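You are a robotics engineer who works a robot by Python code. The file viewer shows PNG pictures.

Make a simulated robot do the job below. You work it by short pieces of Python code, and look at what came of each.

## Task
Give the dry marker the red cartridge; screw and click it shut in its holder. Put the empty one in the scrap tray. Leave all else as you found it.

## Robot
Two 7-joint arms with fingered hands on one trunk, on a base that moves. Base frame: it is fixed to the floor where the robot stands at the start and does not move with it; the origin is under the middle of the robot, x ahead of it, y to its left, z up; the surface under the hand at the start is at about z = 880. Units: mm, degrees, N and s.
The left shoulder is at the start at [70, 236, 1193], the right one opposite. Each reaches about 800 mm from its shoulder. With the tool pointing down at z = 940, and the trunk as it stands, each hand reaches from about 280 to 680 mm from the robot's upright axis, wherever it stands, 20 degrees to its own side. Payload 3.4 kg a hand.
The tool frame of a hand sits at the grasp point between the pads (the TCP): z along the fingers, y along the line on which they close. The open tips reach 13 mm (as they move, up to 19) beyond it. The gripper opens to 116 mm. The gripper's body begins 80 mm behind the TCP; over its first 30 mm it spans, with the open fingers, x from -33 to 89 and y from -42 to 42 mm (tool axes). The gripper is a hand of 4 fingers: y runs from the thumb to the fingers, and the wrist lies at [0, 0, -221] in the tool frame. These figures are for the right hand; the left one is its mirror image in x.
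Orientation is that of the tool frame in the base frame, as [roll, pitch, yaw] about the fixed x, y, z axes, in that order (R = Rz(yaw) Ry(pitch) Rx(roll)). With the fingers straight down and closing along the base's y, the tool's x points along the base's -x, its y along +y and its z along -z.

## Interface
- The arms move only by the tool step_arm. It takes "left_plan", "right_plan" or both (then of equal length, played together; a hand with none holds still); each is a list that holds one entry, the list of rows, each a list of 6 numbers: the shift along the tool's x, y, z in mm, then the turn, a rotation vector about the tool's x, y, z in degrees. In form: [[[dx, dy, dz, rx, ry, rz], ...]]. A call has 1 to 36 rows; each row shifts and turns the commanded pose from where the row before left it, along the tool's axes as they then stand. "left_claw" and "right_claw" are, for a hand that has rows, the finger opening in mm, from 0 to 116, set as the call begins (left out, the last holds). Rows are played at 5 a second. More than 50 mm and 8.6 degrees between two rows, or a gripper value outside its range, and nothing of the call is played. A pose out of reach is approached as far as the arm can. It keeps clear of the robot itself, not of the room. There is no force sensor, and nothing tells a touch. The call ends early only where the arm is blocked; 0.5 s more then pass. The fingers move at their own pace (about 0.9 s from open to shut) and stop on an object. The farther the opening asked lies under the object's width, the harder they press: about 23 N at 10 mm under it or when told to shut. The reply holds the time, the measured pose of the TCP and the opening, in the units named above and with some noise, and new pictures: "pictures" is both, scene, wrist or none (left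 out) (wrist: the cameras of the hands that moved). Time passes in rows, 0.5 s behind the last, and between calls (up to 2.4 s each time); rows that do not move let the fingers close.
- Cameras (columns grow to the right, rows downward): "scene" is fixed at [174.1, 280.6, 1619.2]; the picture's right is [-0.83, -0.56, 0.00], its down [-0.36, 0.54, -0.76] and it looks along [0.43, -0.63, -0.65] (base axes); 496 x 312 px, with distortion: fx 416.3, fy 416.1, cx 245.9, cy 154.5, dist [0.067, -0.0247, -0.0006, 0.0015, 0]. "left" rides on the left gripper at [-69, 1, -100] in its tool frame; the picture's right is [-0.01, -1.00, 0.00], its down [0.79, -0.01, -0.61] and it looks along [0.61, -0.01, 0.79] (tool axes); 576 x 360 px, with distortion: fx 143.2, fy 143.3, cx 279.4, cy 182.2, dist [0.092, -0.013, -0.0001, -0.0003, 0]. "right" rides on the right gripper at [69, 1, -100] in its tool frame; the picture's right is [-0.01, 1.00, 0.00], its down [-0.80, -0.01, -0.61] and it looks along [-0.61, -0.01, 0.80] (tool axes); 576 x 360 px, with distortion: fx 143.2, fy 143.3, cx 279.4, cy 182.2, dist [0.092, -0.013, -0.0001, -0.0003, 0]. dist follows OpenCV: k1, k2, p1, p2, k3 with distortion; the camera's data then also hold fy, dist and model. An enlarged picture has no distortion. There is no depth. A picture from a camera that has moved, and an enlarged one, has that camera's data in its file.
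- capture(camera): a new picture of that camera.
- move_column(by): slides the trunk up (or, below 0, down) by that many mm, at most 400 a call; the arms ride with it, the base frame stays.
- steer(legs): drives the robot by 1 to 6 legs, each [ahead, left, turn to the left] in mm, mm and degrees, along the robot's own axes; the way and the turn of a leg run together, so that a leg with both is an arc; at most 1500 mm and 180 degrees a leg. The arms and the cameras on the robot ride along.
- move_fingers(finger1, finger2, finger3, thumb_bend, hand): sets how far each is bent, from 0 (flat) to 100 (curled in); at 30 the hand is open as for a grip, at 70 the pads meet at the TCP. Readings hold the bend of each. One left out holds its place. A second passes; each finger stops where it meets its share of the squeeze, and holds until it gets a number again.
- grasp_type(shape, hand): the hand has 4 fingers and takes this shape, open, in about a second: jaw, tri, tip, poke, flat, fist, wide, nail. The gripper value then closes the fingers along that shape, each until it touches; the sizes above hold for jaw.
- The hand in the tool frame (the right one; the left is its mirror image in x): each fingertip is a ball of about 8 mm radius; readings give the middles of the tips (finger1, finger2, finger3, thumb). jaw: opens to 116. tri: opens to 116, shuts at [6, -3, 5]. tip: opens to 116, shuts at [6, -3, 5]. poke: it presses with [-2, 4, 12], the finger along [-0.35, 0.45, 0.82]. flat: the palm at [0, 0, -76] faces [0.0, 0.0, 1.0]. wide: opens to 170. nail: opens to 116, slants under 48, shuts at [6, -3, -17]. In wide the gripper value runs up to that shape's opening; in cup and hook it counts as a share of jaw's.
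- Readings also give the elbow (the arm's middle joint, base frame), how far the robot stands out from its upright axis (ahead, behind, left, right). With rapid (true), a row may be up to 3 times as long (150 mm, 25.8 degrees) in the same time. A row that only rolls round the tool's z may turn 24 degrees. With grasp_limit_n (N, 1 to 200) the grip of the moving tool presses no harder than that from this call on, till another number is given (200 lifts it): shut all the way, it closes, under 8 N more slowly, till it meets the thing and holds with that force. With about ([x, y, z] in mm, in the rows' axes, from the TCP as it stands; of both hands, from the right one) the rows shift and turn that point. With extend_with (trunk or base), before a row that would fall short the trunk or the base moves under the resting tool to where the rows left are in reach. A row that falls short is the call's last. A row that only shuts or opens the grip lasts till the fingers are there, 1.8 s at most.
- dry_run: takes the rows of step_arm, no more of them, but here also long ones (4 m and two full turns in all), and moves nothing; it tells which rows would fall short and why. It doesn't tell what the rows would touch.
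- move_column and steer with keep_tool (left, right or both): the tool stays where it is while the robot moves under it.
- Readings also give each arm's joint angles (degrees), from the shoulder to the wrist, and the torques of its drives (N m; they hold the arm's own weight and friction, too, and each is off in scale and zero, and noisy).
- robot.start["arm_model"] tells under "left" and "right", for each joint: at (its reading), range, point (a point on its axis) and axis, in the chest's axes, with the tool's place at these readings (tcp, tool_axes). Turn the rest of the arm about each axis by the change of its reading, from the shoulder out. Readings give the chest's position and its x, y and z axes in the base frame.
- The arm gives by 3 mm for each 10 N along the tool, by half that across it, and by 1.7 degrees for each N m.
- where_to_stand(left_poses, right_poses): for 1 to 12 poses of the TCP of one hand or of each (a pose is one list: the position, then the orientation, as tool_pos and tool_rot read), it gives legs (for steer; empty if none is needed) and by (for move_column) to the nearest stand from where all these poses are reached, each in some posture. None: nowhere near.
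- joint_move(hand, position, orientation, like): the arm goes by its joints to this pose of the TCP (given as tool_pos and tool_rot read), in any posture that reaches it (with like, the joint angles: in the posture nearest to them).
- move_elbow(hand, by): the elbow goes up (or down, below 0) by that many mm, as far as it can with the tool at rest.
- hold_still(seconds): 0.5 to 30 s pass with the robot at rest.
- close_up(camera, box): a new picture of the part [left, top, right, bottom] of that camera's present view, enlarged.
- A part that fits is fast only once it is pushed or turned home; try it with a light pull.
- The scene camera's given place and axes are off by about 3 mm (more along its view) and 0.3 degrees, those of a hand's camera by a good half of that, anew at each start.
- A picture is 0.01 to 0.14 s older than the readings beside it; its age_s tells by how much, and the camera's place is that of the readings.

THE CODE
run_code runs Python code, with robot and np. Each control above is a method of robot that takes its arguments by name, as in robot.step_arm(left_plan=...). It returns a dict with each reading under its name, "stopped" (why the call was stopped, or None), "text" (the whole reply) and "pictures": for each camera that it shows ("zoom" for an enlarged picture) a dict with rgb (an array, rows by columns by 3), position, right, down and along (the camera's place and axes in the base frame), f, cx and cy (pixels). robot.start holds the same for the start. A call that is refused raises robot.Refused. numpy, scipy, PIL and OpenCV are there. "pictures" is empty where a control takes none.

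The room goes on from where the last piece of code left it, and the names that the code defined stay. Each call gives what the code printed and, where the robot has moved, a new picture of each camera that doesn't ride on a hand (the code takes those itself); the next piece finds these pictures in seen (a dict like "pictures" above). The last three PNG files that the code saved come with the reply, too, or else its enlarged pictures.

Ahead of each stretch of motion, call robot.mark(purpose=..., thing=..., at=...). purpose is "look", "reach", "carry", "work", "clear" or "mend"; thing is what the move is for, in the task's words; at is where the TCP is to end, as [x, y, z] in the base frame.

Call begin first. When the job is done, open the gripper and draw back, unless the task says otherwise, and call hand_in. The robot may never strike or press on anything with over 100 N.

Request:
begin()

```text
The code runs in /workdir/runs/start0.
time: 0.0
left_tool_pos: [457.1, 44.6, 1114.5]
left_tool_rot: [180.0, 0.0, -180.0]
left_finger_gap: 115.9
left_shape: jaw
left_bend: [30.0, 30.0, 30.0, 30.0]
left_fingertips: [[-19.4, 66.0, 4.8], [18.7, 66.5, 4.8], [18.6, -65.8, 5.0], [-18.7, -66.7, 5.7]]
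left_joint angles: [94.9, 19.9, -70.7, 89.1, -85.5, 110.9, -19.2]
left_joint torques: [10.85, 1.18, 4.5, -1.33, -0.01, 0.03, 0.0]
left_elbow: [334.0, 307.6, 1227.5]
right_tool_pos: [411.0, -395.9, 1082.2]
right_tool_rot: [179.9, 0.0, 180.0]
right_finger_gap: 115.7
right_shape: jaw
right_bend: [30.0, 30.0, 30.0, 30.0]
right_fingertips: [[18.9, 65.7, 4.6], [-19.2, 65.4, 5.8], [-18.5, -65.4, 4.8], [18.7, -66.4, 4.9]]
right_joint angles: [-8.8, 114.2, 14.7, 107.3, -65.7, 87.5, 111.9]
right_joint torques: [6.55, 8.85, 5.19, -2.66, -0.13, -0.08, -0.04]
right_elbow: [112.7, -480.6, 1304.0]
trunk travel left (down, up): [-700.0, 240.0]
robot x, y, heading: [-1.0, -1.5, -0.1]
stands out: [553.0, 263.0, 372.0, 557.0]
chest position: [3.7, -1.7, 1193.6]
chest axes: [[1.0, 0.0, -0.0026], [0.0, 1.0, 0.0012], [0.0026, -0.0012, 1.0]]
at 0 s; pictures: scene
```

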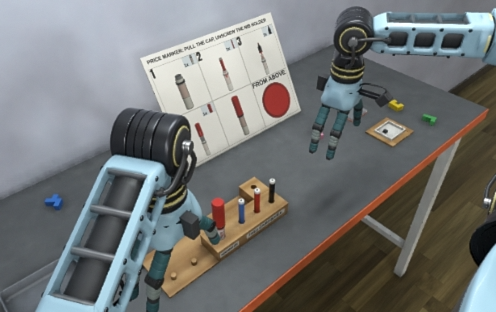

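```python
from PIL import Image
import json
print(robot.start.keys())
def save(p,name,scale=1):
    im=Image.fromarray(np.asarray(p['rgb']).astype(np.uint8))
    if scale!=1: im=im.resize((int(im.width*scale),int(im.height*scale)),Image.LANCZOS)
    im.save(name)
    return im
r=robot.close_up(camera='scene',box=[130,5,310,170])
print(r['text'])
save(r['pictures']['zoom'],'card.png')
r=robot.close_up(camera='scene',box=[140,165,300,305])
save(r['pictures']['zoom'],'rack.png')
r=robot.capture(camera='left')
print(r['text'])
save(r['pictures']['left'],'l.png',2)
print(robot.start['arm_model'])
```

```text
dict_keys(['stopped', 'text', 'time', 'left_tool_pos', 'left_tool_rot', 'left_finger_gap', 'left_shape', 'left_bend', 'left_fingertips', 'left_joint angles', 'left_joint torques', 'left_elbow', 'right_tool_pos', 'right_tool_rot', 'right_finger_gap', 'right_shape', 'right_bend', 'right_fingertips', 'right_joint angles', 'right_joint torques', 'right_elbow', 'trunk travel left (down, up)', 'robot x, y, heading', 'stands out', 'chest position', 'chest axes', 'pictures', 'arm_model'])
1.90 times; it has an f, cx and cy of its own
taken
{'left': {'at': [94.94, 19.92, -70.73, 89.1, -85.52, 110.91, -19.21], 'range': [[-66.0, 170.0], [-23.0, 147.0], [-147.0, 147.0], [2.0, 144.0], [-164.0, 164.0], [-115.0, 115.0], [-172.0, 172.0]], 'point': [[66.9, 170.7, 0.1], [66.9, 237.6, 0.0], [143.8, 265.5, 6.8], [331.4, 305.3, 32.9], [387.8, 229.9, 70.1], [450.9, 47.9, 144.3], [451.2, 47.9, 89.3]], 'axis': [[0.0, -1.0, 0.0012], [-0.0886, 0.0012, 0.9961], [-0.9365, -0.3408, -0.0829], [0.1957, -0.3115, -0.9299], [-0.3057, 0.8816, -0.3596], [0.9442, 0.3293, 0.0044], [-0.0051, 0.0013, 1.0]], 'slides': [False, False, False, False, False, False, False], 'tcp': [452.1, 47.7, -77.1], 'tool_axes': [[-1.0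, -0.0002, -0.0051], [-0.0002, 1.0, -0.0013], [0.0051, -0.0013, -1.0]]}, 'right': {'at': [-8.75, 114.22, 14.71, 107.32, -65.74, 87.47, 111.86], 'range': [[-66.0, 170.0], [-23.0, 147.0], [-147.0, 147.0], [2.0, 144.0], [-164.0, 164.0], [-115.0, 115.0], [-172.0, 172.0]], 'point': [[66.9, -167.7, 0.5], [66.9, -234.6, 0.6], [72.0, -309.4, 33.9], [112.1, -480.9, 114.2], [212.4, -469.0, 122.1], [403.9, -392.4, 113.7], [404.1, -392.5, 58.7]], 'axis': [[0.0, -1.0, 0.0012], [-0.9887, 0.0002, 0.1497], [0.0614, -0.9115, 0.4067], [-0.1191, 0.3978, 0.9097], [0.9278, 0.3709, -0.0408], [-0.3713, 0.9285, -0.003], [0.0043, -0.0015, -1.0]], 'slides': [False, False, False, False, False, False, False], 'tcp': [404.8, -392.8, -107.8], 'tool_axes': [[-1.0, 0.001, -0.0043], [0.001, 1.0, -0.0015], [0.0043, -0.0015, -1.0]]}}
at 0 s; pictures: card.png, rack.png, l.png
```

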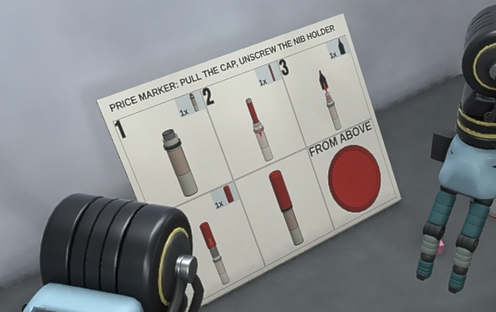

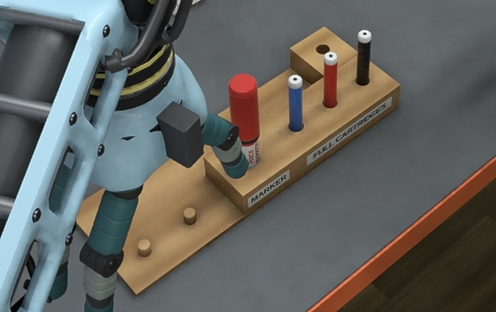

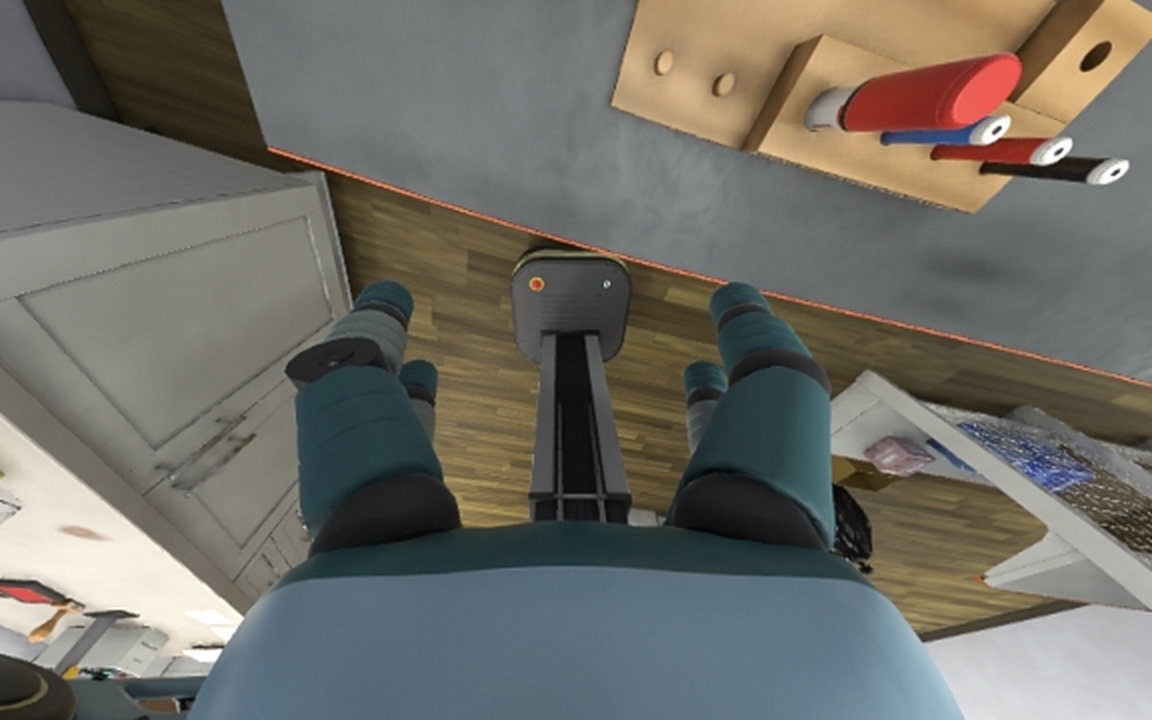

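```python
def zoom(cam,box,name=None,scale=2):
    r=robot.close_up(camera=cam,box=box)
    p=r['pictures']['zoom']
    if name: save(p,name,scale)
    return p
z1=zoom('scene',[135,25,230,85],'c1.png')
z2=zoom('scene',[195,10,290,70],'c2.png')
z3=zoom('scene',[180,80,310,162],'c3.png')
```

```text
at 0 s; pictures: c1.png, c2.png, c3.png
```

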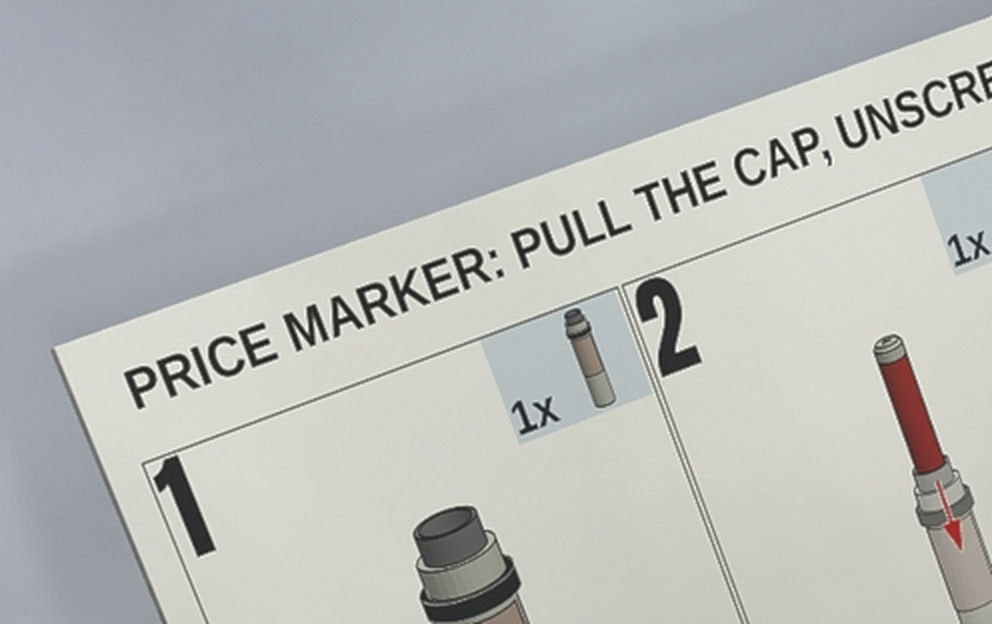

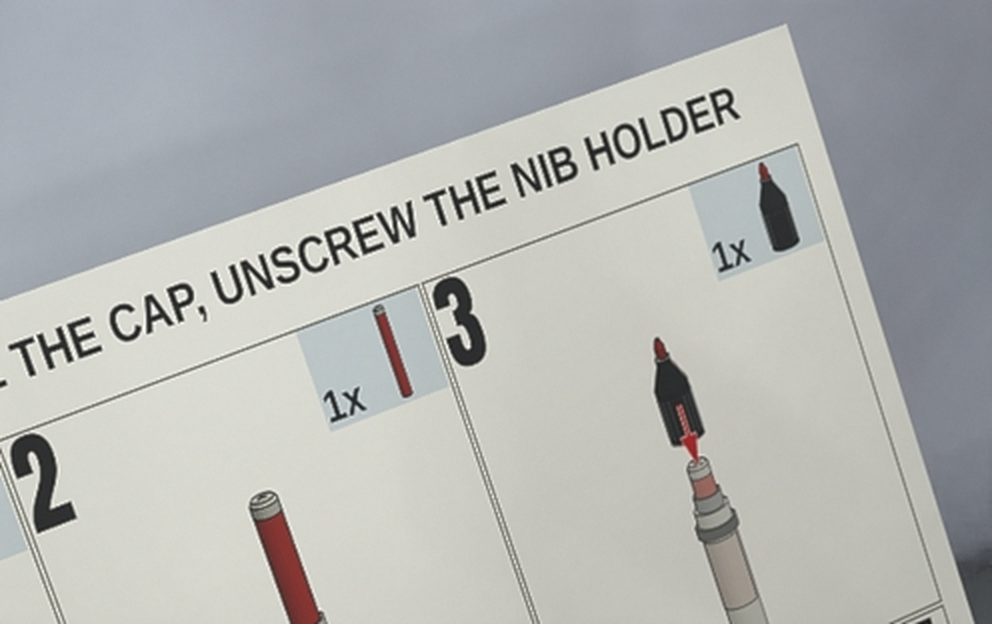

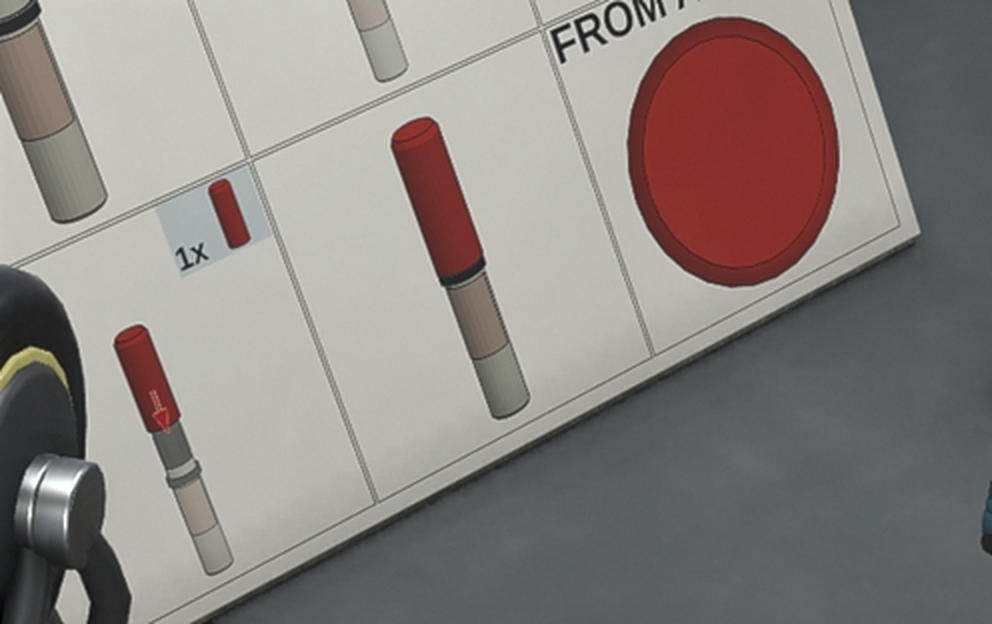

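```python
r=robot.capture(camera='right'); R0=r['pictures']['right']
save(R0,'r.png',2)
z4=zoom('scene',[195,170,295,245],'c4.png')
z5=zoom('scene',[0,0,496,312],'c5.png',2.5)
print({k:v for k,v in R0.items() if k!='rgb'})
print({k:v for k,v in z4.items() if k!='rgb'})
print({k:v for k,v in robot.start['pictures']['scene'].items() if k!='rgb'})
```

```text
{'position': array([ 343.1, -394.6, 1183. ]), 'right': array([7.100e-03, 9.999e-01, 8.000e-04]), 'down': array([ 0.7941, -0.0061,  0.6077]), 'along': array([ 0.6077, -0.0038, -0.7942]), 'f': 143.2, 'cx': 279.4, 'cy': 182.2, 'fy': 143.3, 'dist': array([ 0.092 , -0.013 , -0.0001, -0.0003,  0.    ]), 'model': 'radial', 'age_s': 0.033}
{'position': array([ 174.1,  280.6, 1619.2]), 'right': array([-0.8283, -0.5604,  0.    ]), 'down': array([-0.3647,  0.539 , -0.7592]), 'along': array([ 0.4254, -0.6288, -0.6508]), 'f': 1734.8, 'cx': 251.7, 'cy': -64.8, 'age_s': 0.026}
{'position': array([ 174.1,  280.6, 1619.2]), 'right': array([-0.8283, -0.5604,  0.    ]), 'down': array([-0.3647,  0.539 , -0.7592]), 'along': array([ 0.4254, -0.6288, -0.6508]), 'f': 416.3, 'cx': 245.9, 'cy': 154.5, 'fy': 416.1, 'dist': array([ 0.067 , -0.0247, -0.0006,  0.0015,  0.    ]), 'model': 'radial', 'age_s': 0.026}
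at 0 s; pictures: r.png, c4.png, c5.png
```

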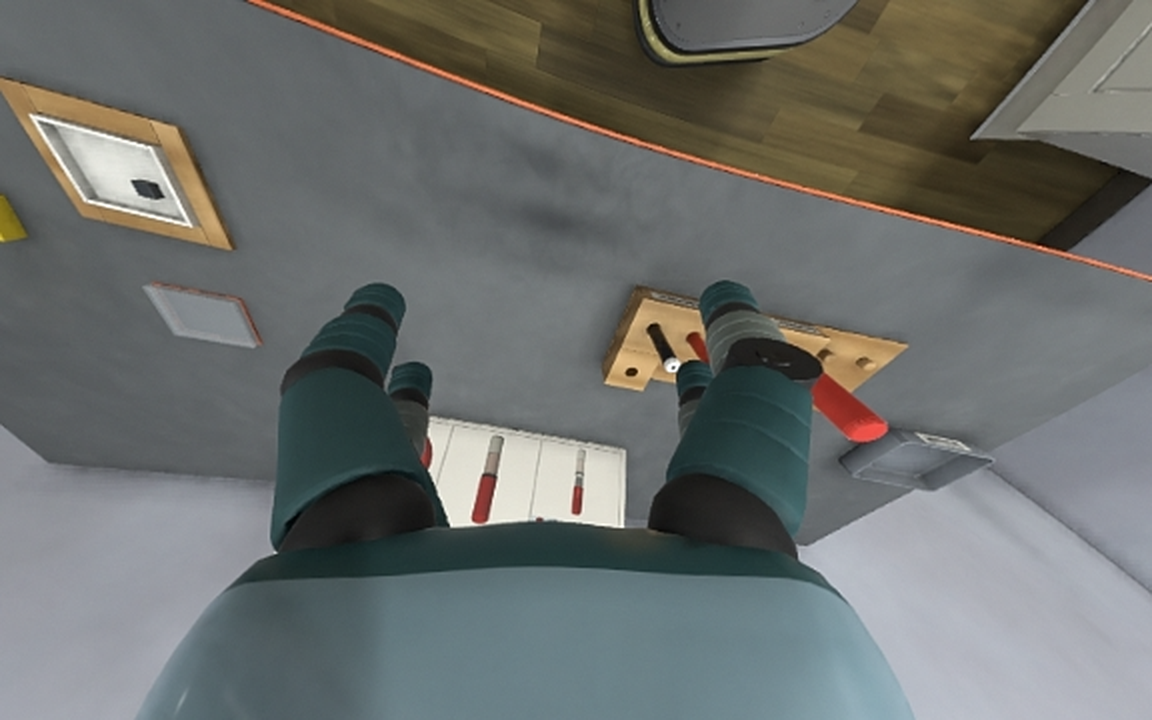

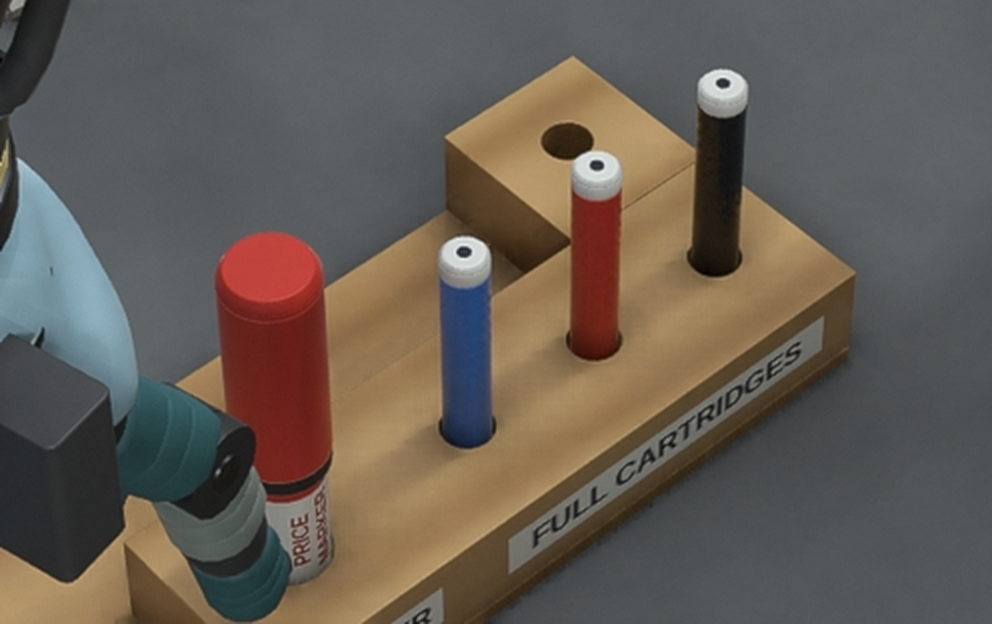

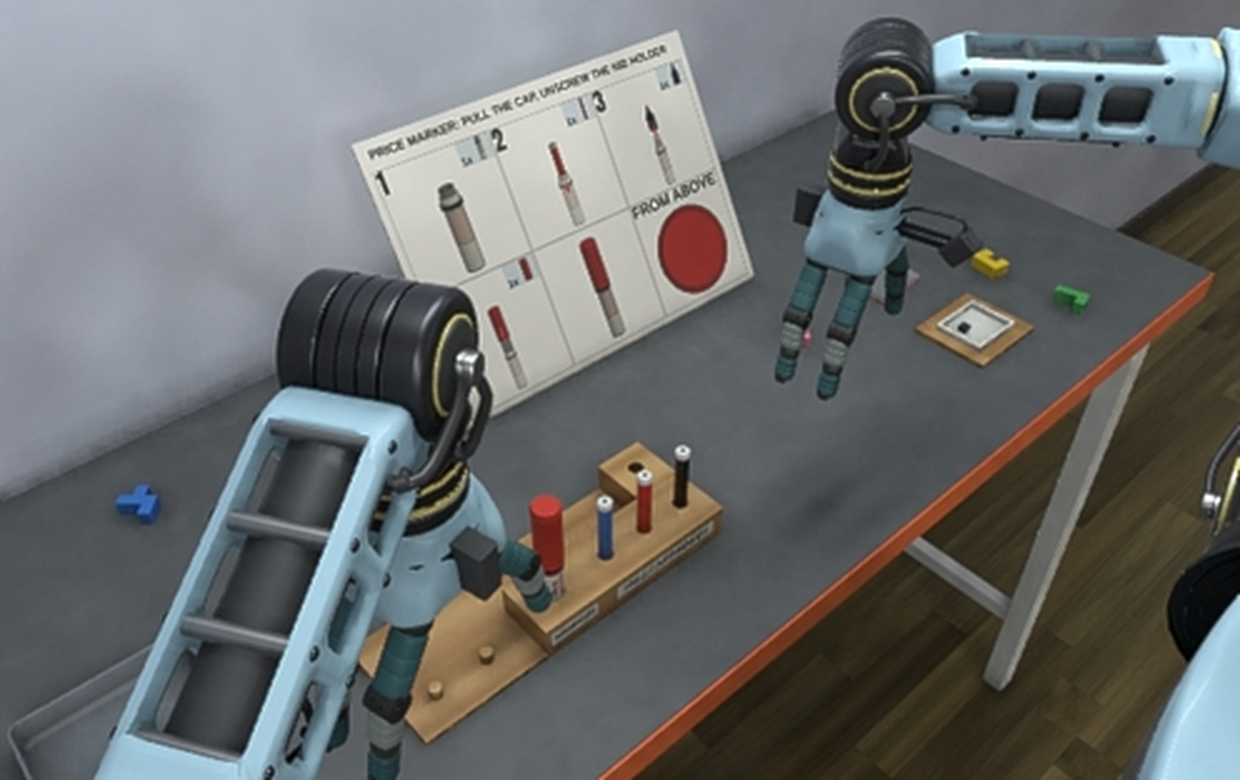

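```python
import cv2
from scipy.spatial.transform import Rotation as Rot
np.set_printoptions(precision=1,suppress=True,linewidth=150)
def ray(p,u,v):
    f=p['f']; fy=p.get('fy',f)
    if 'dist' in p and p['dist'] is not None:
        K=np.array([[f,0,p['cx']],[0,fy,p['cy']],[0,0,1.]])
        x,y=cv2.undistortPointsIter(np.array([[[u,v]]],float),K,np.array(p['dist'],float),None,None,(3,100,1e-10))[0,0]
    else:
        x=(u-p['cx'])/f; y=(v-p['cy'])/fy
    d=np.array(p['right'])*x+np.array(p['down'])*y+np.array(p['along'])
    return np.array(p['position'],float),d/np.linalg.norm(d)
def proj(p,X):
    X=np.asarray(X,float)-np.array(p['position'])
    M=np.linalg.inv(np.array([p['right'],p['down'],p['along']]).T)
    c=X@M.T
    x=c[...,0]/c[...,2]; y=c[...,1]/c[...,2]
    if 'dist' in p and p['dist'] is not None:
        k1,k2,p1,p2,k3=p['dist']; r2=x*x+y*y; g=1+k1*r2+k2*r2*r2+k3*r2**3
        x,y=x*g+2*p1*x*y+p2*(r2+2*x*x), y*g+p1*(r2+2*y*y)+2*p2*x*y
    return np.stack([x*p['f']+p['cx'],y*p.get('fy',p['f'])+p['cy']],-1)
def atz(p,u,v,z):
    o,d=ray(p,u,v); return o+d*(z-o[2])/d[2]
def tri(*rays):
    A=np.zeros((3,3)); b=np.zeros(3)
    for o,d in rays:
        M=np.eye(3)-np.outer(d,d); A+=M; b+=M@o
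    X=np.linalg.solve(A,b)
    return X,[round(float(np.linalg.norm(np.cross(X-o,d))),2) for o,d in rays]
def px(u,v,s=2): return ((u+.5)/s-.5,(v+.5)/s-.5)
L1=zoom('left',[390,0,576,116],'a.png')
L2=zoom('left',[290,0,440,94],'b.png')
R1=zoom('right',[400,190,510,260],'c.png')
print(L1['rgb'].shape,{k:v for k,v in L1.items() if k!='rgb'})
```

```text
(358, 576, 3) {'position': array([ 526.5,   45.8, 1213.4]), 'right': array([ 0., -1., -0.]), 'down': array([-0.8, -0. ,  0.6]), 'along': array([-0.6, -0. , -0.8]), 'f': 487.0, 'cx': -318.3, 'cy': 552.0, 'age_s': 0.021}
at 0 s; pictures: a.png, b.png, c.png
```

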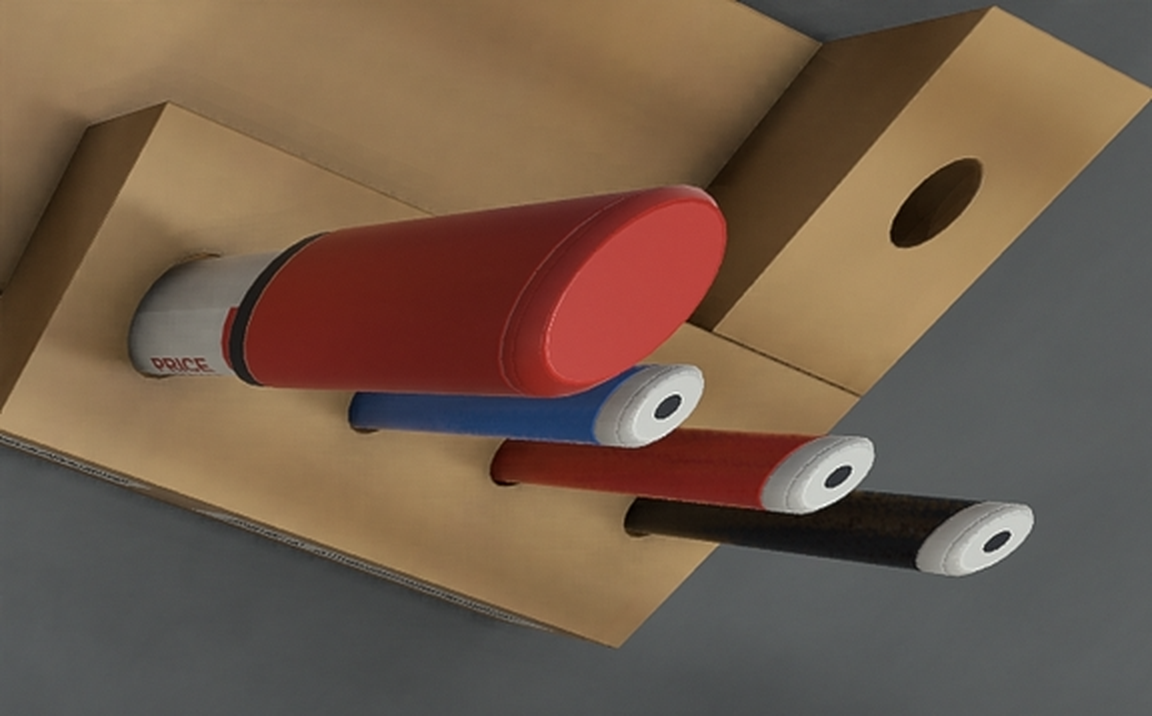

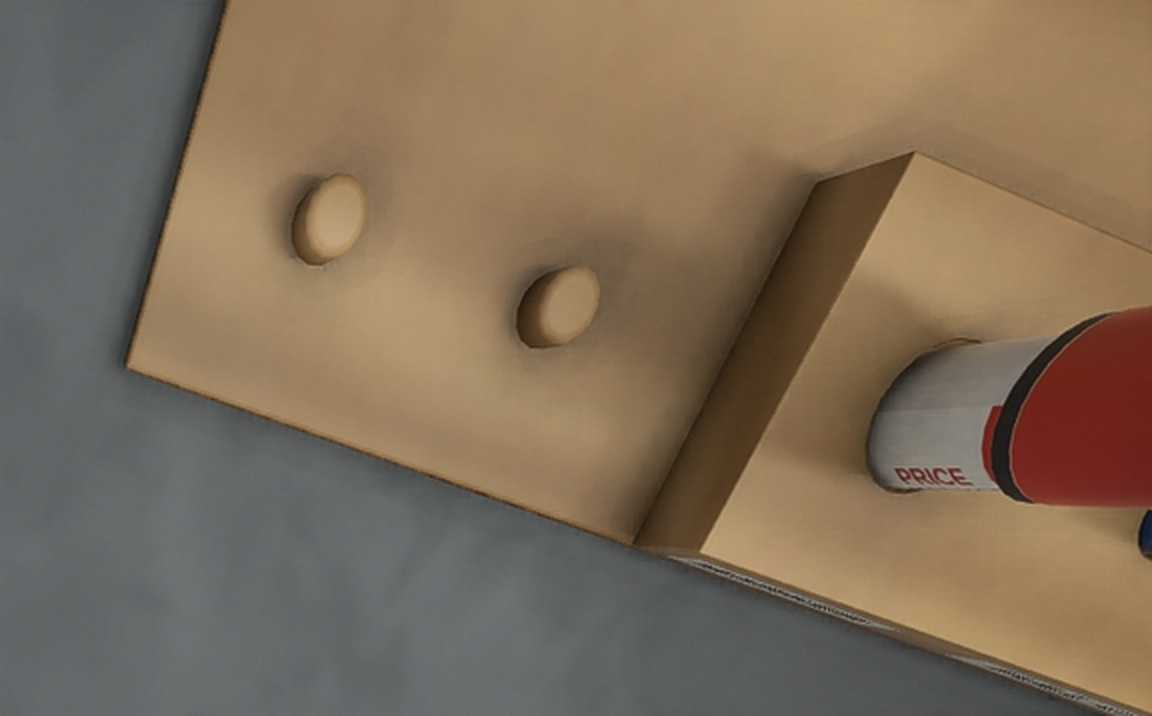

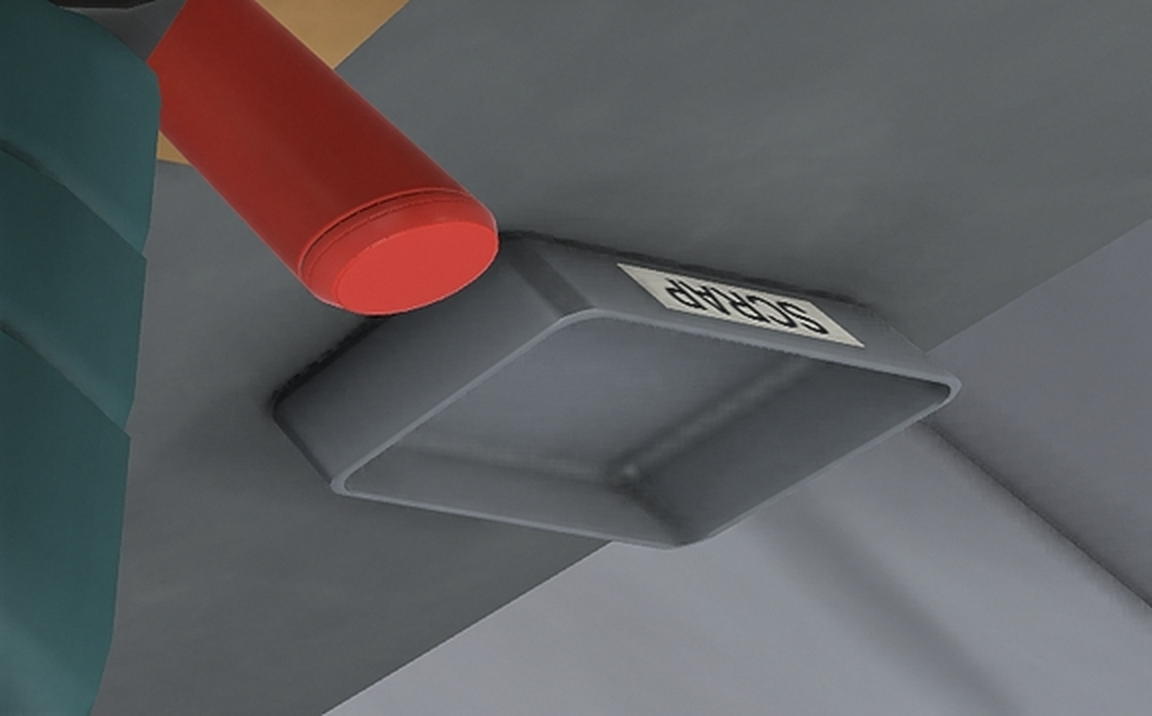

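```python
def T(*a): 
    X,e=tri(*[ray(p,*px(u,v)) for p,u,v in a]); return X,e
print('cap',T((z4,270,269),(L1,637,289),(R1,416,267)))
print('cap',T((z4,270,269),(L1,637,289)))
print('cap',T((L1,637,289),(R1,416,267)))
print('blue',T((z4,464,252),(L1,668,406)))
print('red',T((z4,597,165),(L1,837,476)))
print('black',T((z4,723,83),(L1,997,542)))
print('hole',T((z4,567,141),(L1,936,203)))
print('c1',T((z4,445,138),(L1,994,7)))
print('c2',T((z4,855,272),(L1,620,647)))
print('c3',T((z4,125,541),(L1,167,101)))
z6=zoom('scene',[135,230,235,300],'a.png')
R2=zoom('right',[290,135,400,204],'b.png')
R3=zoom('right',[370,145,470,208],'c.png')
```

```text
cap (array([ 535.3, -149.9, 1019. ]), [3.39, 1.88, 2.36])
cap (array([ 537.2, -156.8, 1010.1]), [0.5, 0.5])
cap (array([ 537.3, -148.2, 1019.7]), [0.57, 0.57])
blue (array([ 521.5, -214.9,  973.2]), [0.01, 0.01])
red (array([ 510.2, -259.4,  973.4]), [0.06, 0.06])
black (array([ 498.7, -303.5,  974.2]), [0.08, 0.08])
hole (array([ 559. , -321. ,  903.9]), [0.02, 0.02])
c1 (array([ 589.7, -303.1,  903.2]), [0.36, 0.36])
c2 (array([ 463.3, -321.2,  905.8]), [0.09, 0.09])
c3 (array([ 574.4, -135. ,  902.1]), [1.02, 1.02])
at 0 s; pictures: a.png, b.png, c.png
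```

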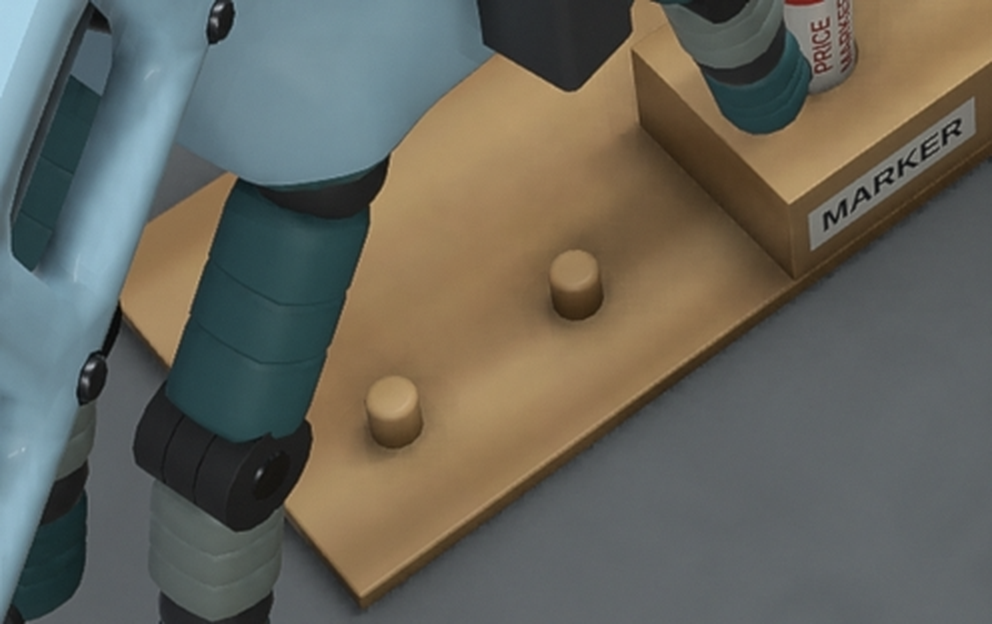

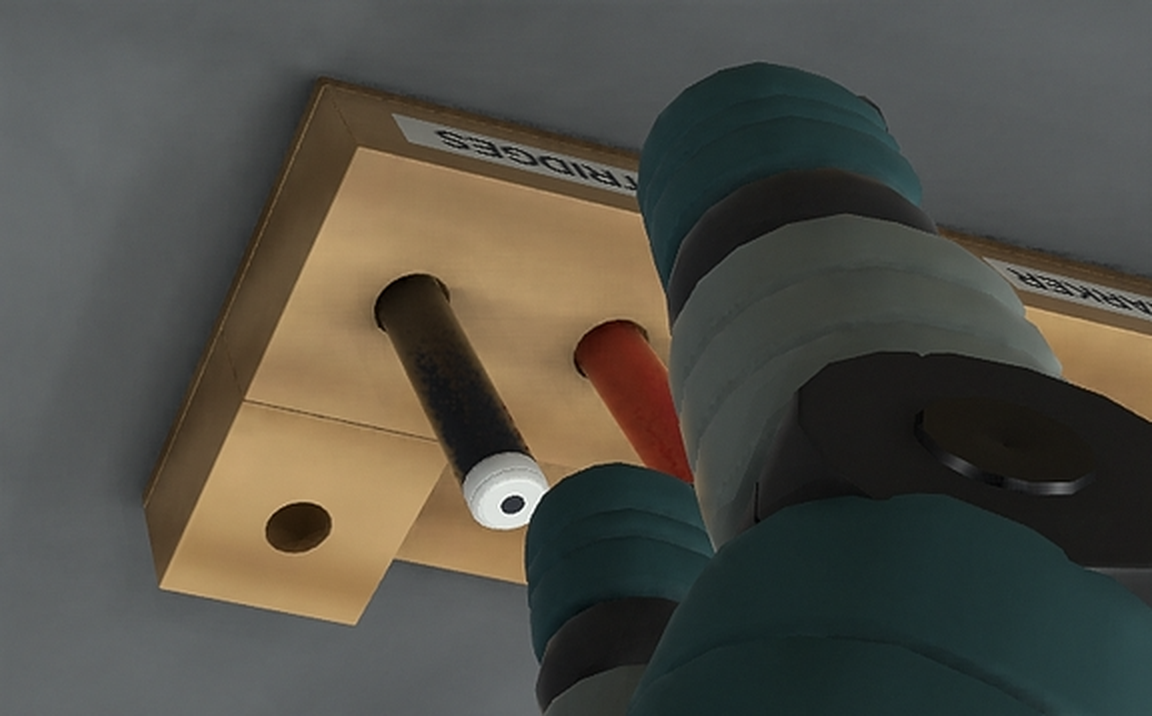

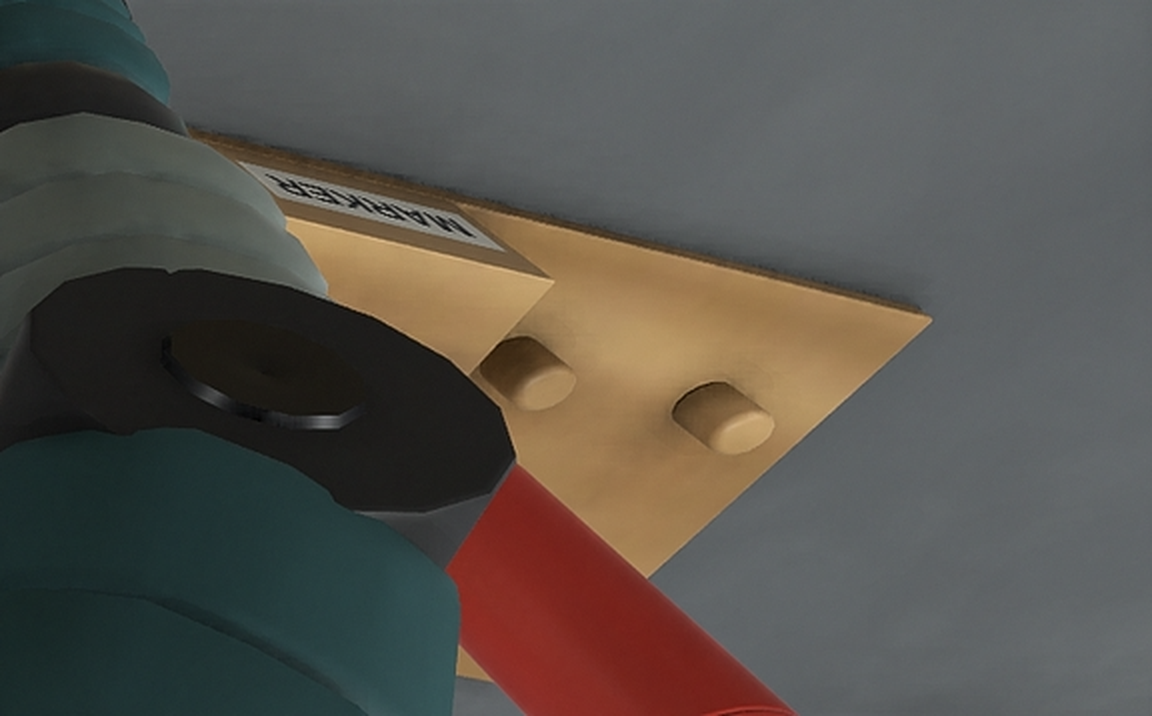

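```python
def T3(name,*a):
    print(name,'all',*T(*a))
    if len(a)==3:
        print('    s+r',*T(a[0],a[2]),'  l+r',*T(a[1],a[2]))
T3('cap',(z4,270,269),(L1,637,289),(R1,416,267))
T3('black',(z4,723,83),(L1,997,542),(R2,512,504))
T3('hole',(z4,567,141),(L1,936,203),(R2,298,527))
T3('c1',(z4,445,138),(L1,994,7),(R2,356,625))
T3('c2',(z4,855,272),(L1,620,647),(R2,357,147))
T3('c4',(z6,789,203),(L2,701,551),(R3,554,281))
T3('board',(z6,361,597),(L2,127,366),(R3,932,319))
T3('peg1',(z6,575,270),(L2,571,302),(R3,550,389))
T3('peg2',(z6,393,396),(L2,337,213),(R3,746,433))
```

```text
cap all [ 535.3 -149.9 1019. ] [3.39, 1.88, 2.36]
    s+r [ 533.7 -150.6 1020.2] [2.57, 2.57]   l+r [ 537.3 -148.2 1019.7] [0.57, 0.57]
black all [ 498.3 -296.1  981.2] [3.26, 1.92, 2.54]
    s+r [ 496.5 -296.3  983.7] [2.4, 2.4]   l+r [ 500.3 -294.6  981.1] [1.04, 1.04]
hole all [ 556.6 -310.5  914.9] [3.67, 2.17, 2.55]
    s+r [ 554.  -310.6  918.2] [2.48, 2.48]   l+r [ 558.7 -309.3  914.7] [1.06, 1.06]
c1 all [ 586.3 -292.2  915.3] [3.74, 2.08, 2.74]
    s+r [ 583.7 -292.5  918.2] [2.72, 2.72]   l+r [ 588.5 -291.1  915.3] [1.19, 1.19]
c2 all [ 463.5 -312.9  914.4] [3.9, 1.78, 2.83]
    s+r [ 461.9 -312.8  917.3] [3.01, 3.01]   l+r [ 465.7 -311.5  914.4] [0.83, 0.83]
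c4 all [ 513.7 -113.6  914.9] [3.47, 1.47, 2.62]
    s+r [ 512.7 -114.3  916.1] [2.87, 2.87]   l+r [ 515.6 -112.4  915.6] [0.85, 0.85]
board all [543.1   3.2 885. ] [3.63, 1.16, 2.79]
    s+r [542.3   2.5 885.6] [3.14, 3.14]   l+r [544.7   3.7 886.2] [0.91, 0.91]
peg1 all [552.2 -81.3 897.1] [3.84, 1.78, 2.51]
    s+r [550.8 -82.2 898.3] [2.99, 2.99]   l+r [554.2 -80.3 897.9] [0.59, 0.59]
peg2 all [564.4 -32.9 897. ] [3.69, 1.71, 2.41]
    s+r [563.1 -33.9 897.9] [2.88, 2.88]   l+r [566.3 -32.  897.7] [0.63, 0.63]
at 0 s; pictures: none, as the robot has not moved
```

```python
S0=robot.start['pictures']['scene']
# tray
for nm,(u,v) in dict(a=(585,314),b=(960,385),c=(680,547),d=(333,488)).items():
    print(nm,[atz(R1,*px(u,v),z) for z in (905,915,925)])
for nm,(u,v) in dict(a=(520,233),d=(272,402),b=(860,305)).items():
    print(nm,'foot',atz(R1,*px(u,v),880))
print('scene tray corner',[atz(z5,*px(9,732,2.5),z) for z in (905,915,925)])
# table edge
for u,v in [(600,778),(900,545),(1208,275)]: print('edge',atz(z5,*px(u,v,2.5),880))
for u,v in [(495,415),(752,275)]: print('card foot',atz(z5,*px(u,v,2.5),880))
for nm,(u,v) in dict(blue=(668,406),red=(837,476),black=(997,542)).items(): print(nm,atz(L1,*px(u,v),981.2))
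def vline(p,X,zs): 
    return [(z,np.round((proj(p,[X[0],X[1],z])+.5)*2-.5)) for z in zs]
def dist_axis(p,u,v,xy):
    o,d=ray(p,*px(u,v)); n=np.array([-d[1],d[0]]); n/=np.linalg.norm(n)
    t=(np.array(xy)-o[:2])@d[:2]/(d[:2]@d[:2])
    return round(float((o[:2]-np.array(xy))@n),2), round(float(o[2]+t*d[2]),1)
M=[537.3,-148.2]
for u,v in [(500,203),(450,392),(350,228),(300,387),(250,254),(200,375),(325,233),(250,385)]: print((u,v),dist_axis(L1,u,v,M))
for u,v in [(700,430),(650,498)]: print('red',dist_axis(L1,u,v,atz(L1,*px(837,476),981.2)[:2]))
for u,v in [(548,285),(603,285)]: print('peg1',dist_axis(z6,u,v,[552,-81]))
for u,v in [(366,410),(422,410)]: print('peg2',dist_axis(z6,u,v,[564,-33]))
z7=zoom('scene',[160,60,210,115],'a.png')
z8=zoom('scene',[240,32,290,80],'b.png')
z9=zoom('left',[395,35,445,75],'c.png')
```

```text
a [array([695.3,  84. , 905. ]), array([682.6,  66.7, 915. ]), array([669.9,  49.5, 925. ])]
b [array([728.3, 214.2, 905. ]), array([714.5, 192.3, 915. ]), array([700.6, 170.4, 925. ])]
c [array([813.2, 193. , 905. ]), array([796.3, 171.8, 915. ]), array([779.4, 150.7, 925. ])]
d [array([779. ,  61.8, 905. ]), array([763.3,  45.4, 915. ]), array([747.6,  29. , 925. ])]
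a foot [690.3  84.  880. ]
d foot [770.1  56.2 880. ]
b foot [723.4 207.  880. ]
scene tray corner [array([796.5, 181.1, 905. ]), array([787.8, 182.5, 915. ]), array([779.1, 183.9, 925. ])]
edge [413.2 -50.  880. ]
edge [ 315.3 -393.3  880. ]
edge [  170. -1018.   880.]
card foot [ 737.2 -323.1  880. ]
card foot [ 637.2 -701.9  880. ]
blue [ 521.7 -206.3  981.2]
red [ 510.7 -249.5  981.2]
black [ 499.6 -293.4  981.2]
(500, 203) (12.19, 988.5)
(450, 392) (-13.62, 997.5)
(350, 228) (11.52, 957.1)
(300, 387) (-13.55, 962.2)
(250, 254) (9.33, 931.1)
(200, 375) (-11.88, 930.3)
(325, 233) (11.25, 951.0)
(250, 385) (-13.46, 947.8)
red (6.16, 951.0)
red (-6.7, 951.0)
peg1 (3.32, 890.0)
peg1 (-9.13, 886.4)
peg2 (3.9, 890.6)
peg2 (-8.14, 885.4)
at 0 s; pictures: a.png, b.png, c.png
```

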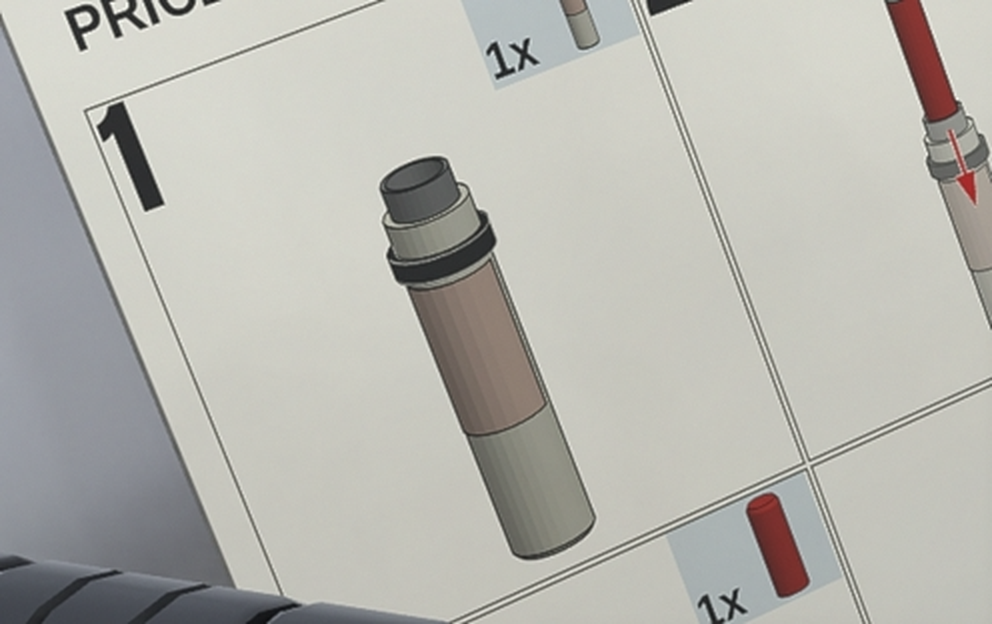

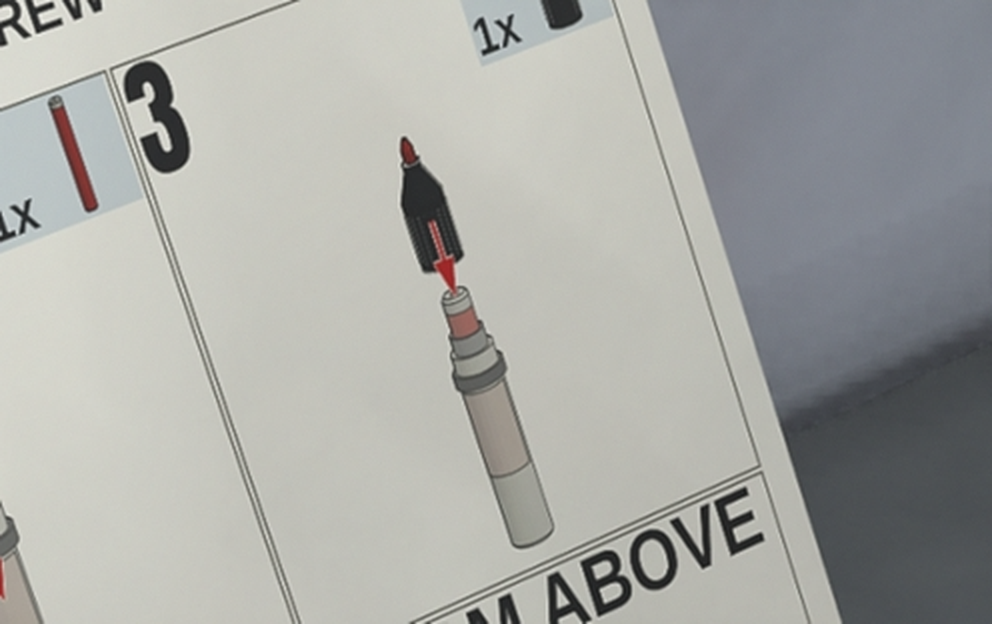

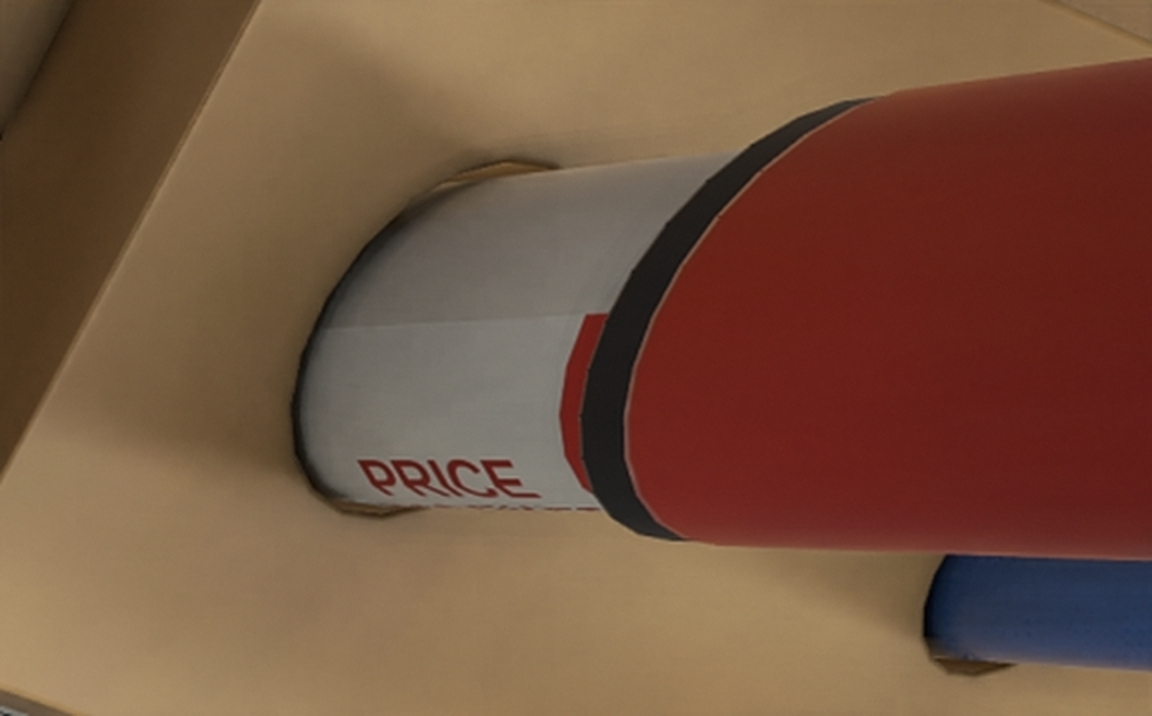

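```python
robot.mark(purpose='reach',thing='marker cap',at=[537,-148,1000])
r=robot.grasp_type(shape='tri',hand='right')
print(r['text'])
robot.mark(purpose='reach',thing='marker barrel',at=[537,-148,933])
r=robot.grasp_type(shape='tip',hand='left')
print(r['text'])
last=r
Lc=robot.capture(camera='left')['pictures']['left']; save(Lc,'a.png',2)
Rc=robot.capture(camera='right')['pictures']['right']; save(Rc,'b.png',2)
z=zoom('scene',[285,50,415,170],'c.png')
```

```text
time: 0.9
left_tool_pos: [457.1, 44.2, 1114.5]
left_tool_rot: [180.0, -0.1, -180.0]
left_finger_gap: 115.9
left_shape: jaw
left_bend: [30.0, 30.0, 30.0, 30.0]
left_fingertips: [[-19.4, 66.0, 4.8], [18.7, 66.5, 4.8], [18.6, -65.8, 5.0], [-18.7, -66.7, 5.7]]
left_joint angles: [95.0, 19.8, -70.8, 88.9, -85.5, 111.0, -19.2]
left_joint torques: [11.12, 0.21, 4.35, -1.56, -0.03, 0.06, 0.03]
left_elbow: [334.4, 305.8, 1225.0]
right_tool_pos: [409.8, -394.4, 1082.3]
right_tool_rot: [179.9, -0.1, 180.0]
right_finger_gap: 115.7
right_shape: tri
right_bend: [30.0, 30.0, 30.0, 30.0]
right_fingertips: [[18.9, 65.7, 4.6], [-19.2, 65.4, 5.8], [-18.5, -65.4, 4.8], [18.7, -66.4, 4.9]]
right_joint angles: [-8.6, 114.1, 14.6, 107.4, -65.7, 87.6, 111.9]
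right_joint torques: [6.38, 8.93, 5.13, -2.64, -0.14, -0.07, -0.03]
right_elbow: [115.0, -485.8, 1306.9]
trunk travel left (down, up): [-700.0, 240.0]
robot x, y, heading: [-1.0, -1.5, -0.1]
stands out: [553.0, 263.0, 372.0, 557.0]
chest position: [3.7, -1.7, 1193.6]
chest axes: [[1.0, 0.0, -0.0026], [0.0, 1.0, 0.0013], [0.0026, -0.0013, 1.0]]
time: 1.8
left_tool_pos: [457.0, 44.2, 1114.5]
left_tool_rot: [180.0, -0.1, -180.0]
left_finger_gap: 115.9
left_shape: tip
left_bend: [30.0, 30.0, 30.0, 30.0]
left_fingertips: [[-19.4, 66.0, 4.8], [18.7, 66.5, 4.8], [18.6, -65.8, 5.0], [-18.7, -66.7, 5.7]]
left_joint angles: [95.0, 19.8, -70.8, 89.0, -85.5, 111.0, -19.2]
left_joint torques: [10.75, 1.03, 4.68, -1.18, 0.01, 0.08, 0.02]
left_elbow: [334.4, 305.8, 1225.0]
right_tool_pos: [409.8, -394.3, 1082.3]
right_tool_rot: [179.9, -0.1, 180.0]
right_finger_gap: 115.7
right_shape: tri
right_bend: [30.0, 30.0, 30.0, 30.0]
right_fingertips: [[18.9, 65.7, 4.6], [-19.2, 65.4, 5.8], [-18.5, -65.4, 4.8], [18.7, -66.4, 4.9]]
right_joint angles: [-8.6, 114.1, 14.6, 107.4, -65.7, 87.6, 111.9]
right_joint torques: [6.39, 8.84, 5.17, -2.65, -0.14, -0.08, -0.04]
right_elbow: [115.0, -485.8, 1306.9]
trunk travel left (down, up): [-700.0, 240.0]
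robot x, y, heading: [-1.0, -1.5, -0.1]
stands out: [553.0, 263.0, 372.0, 557.0]
chest position: [3.7, -1.7, 1193.6]
chest axes: [[1.0, 0.0, -0.0026], [0.0, 1.0, 0.0012], [0.0026, -0.0012, 1.0]]
at 2 s; pictures: scene, a.png, b.png, c.png
```

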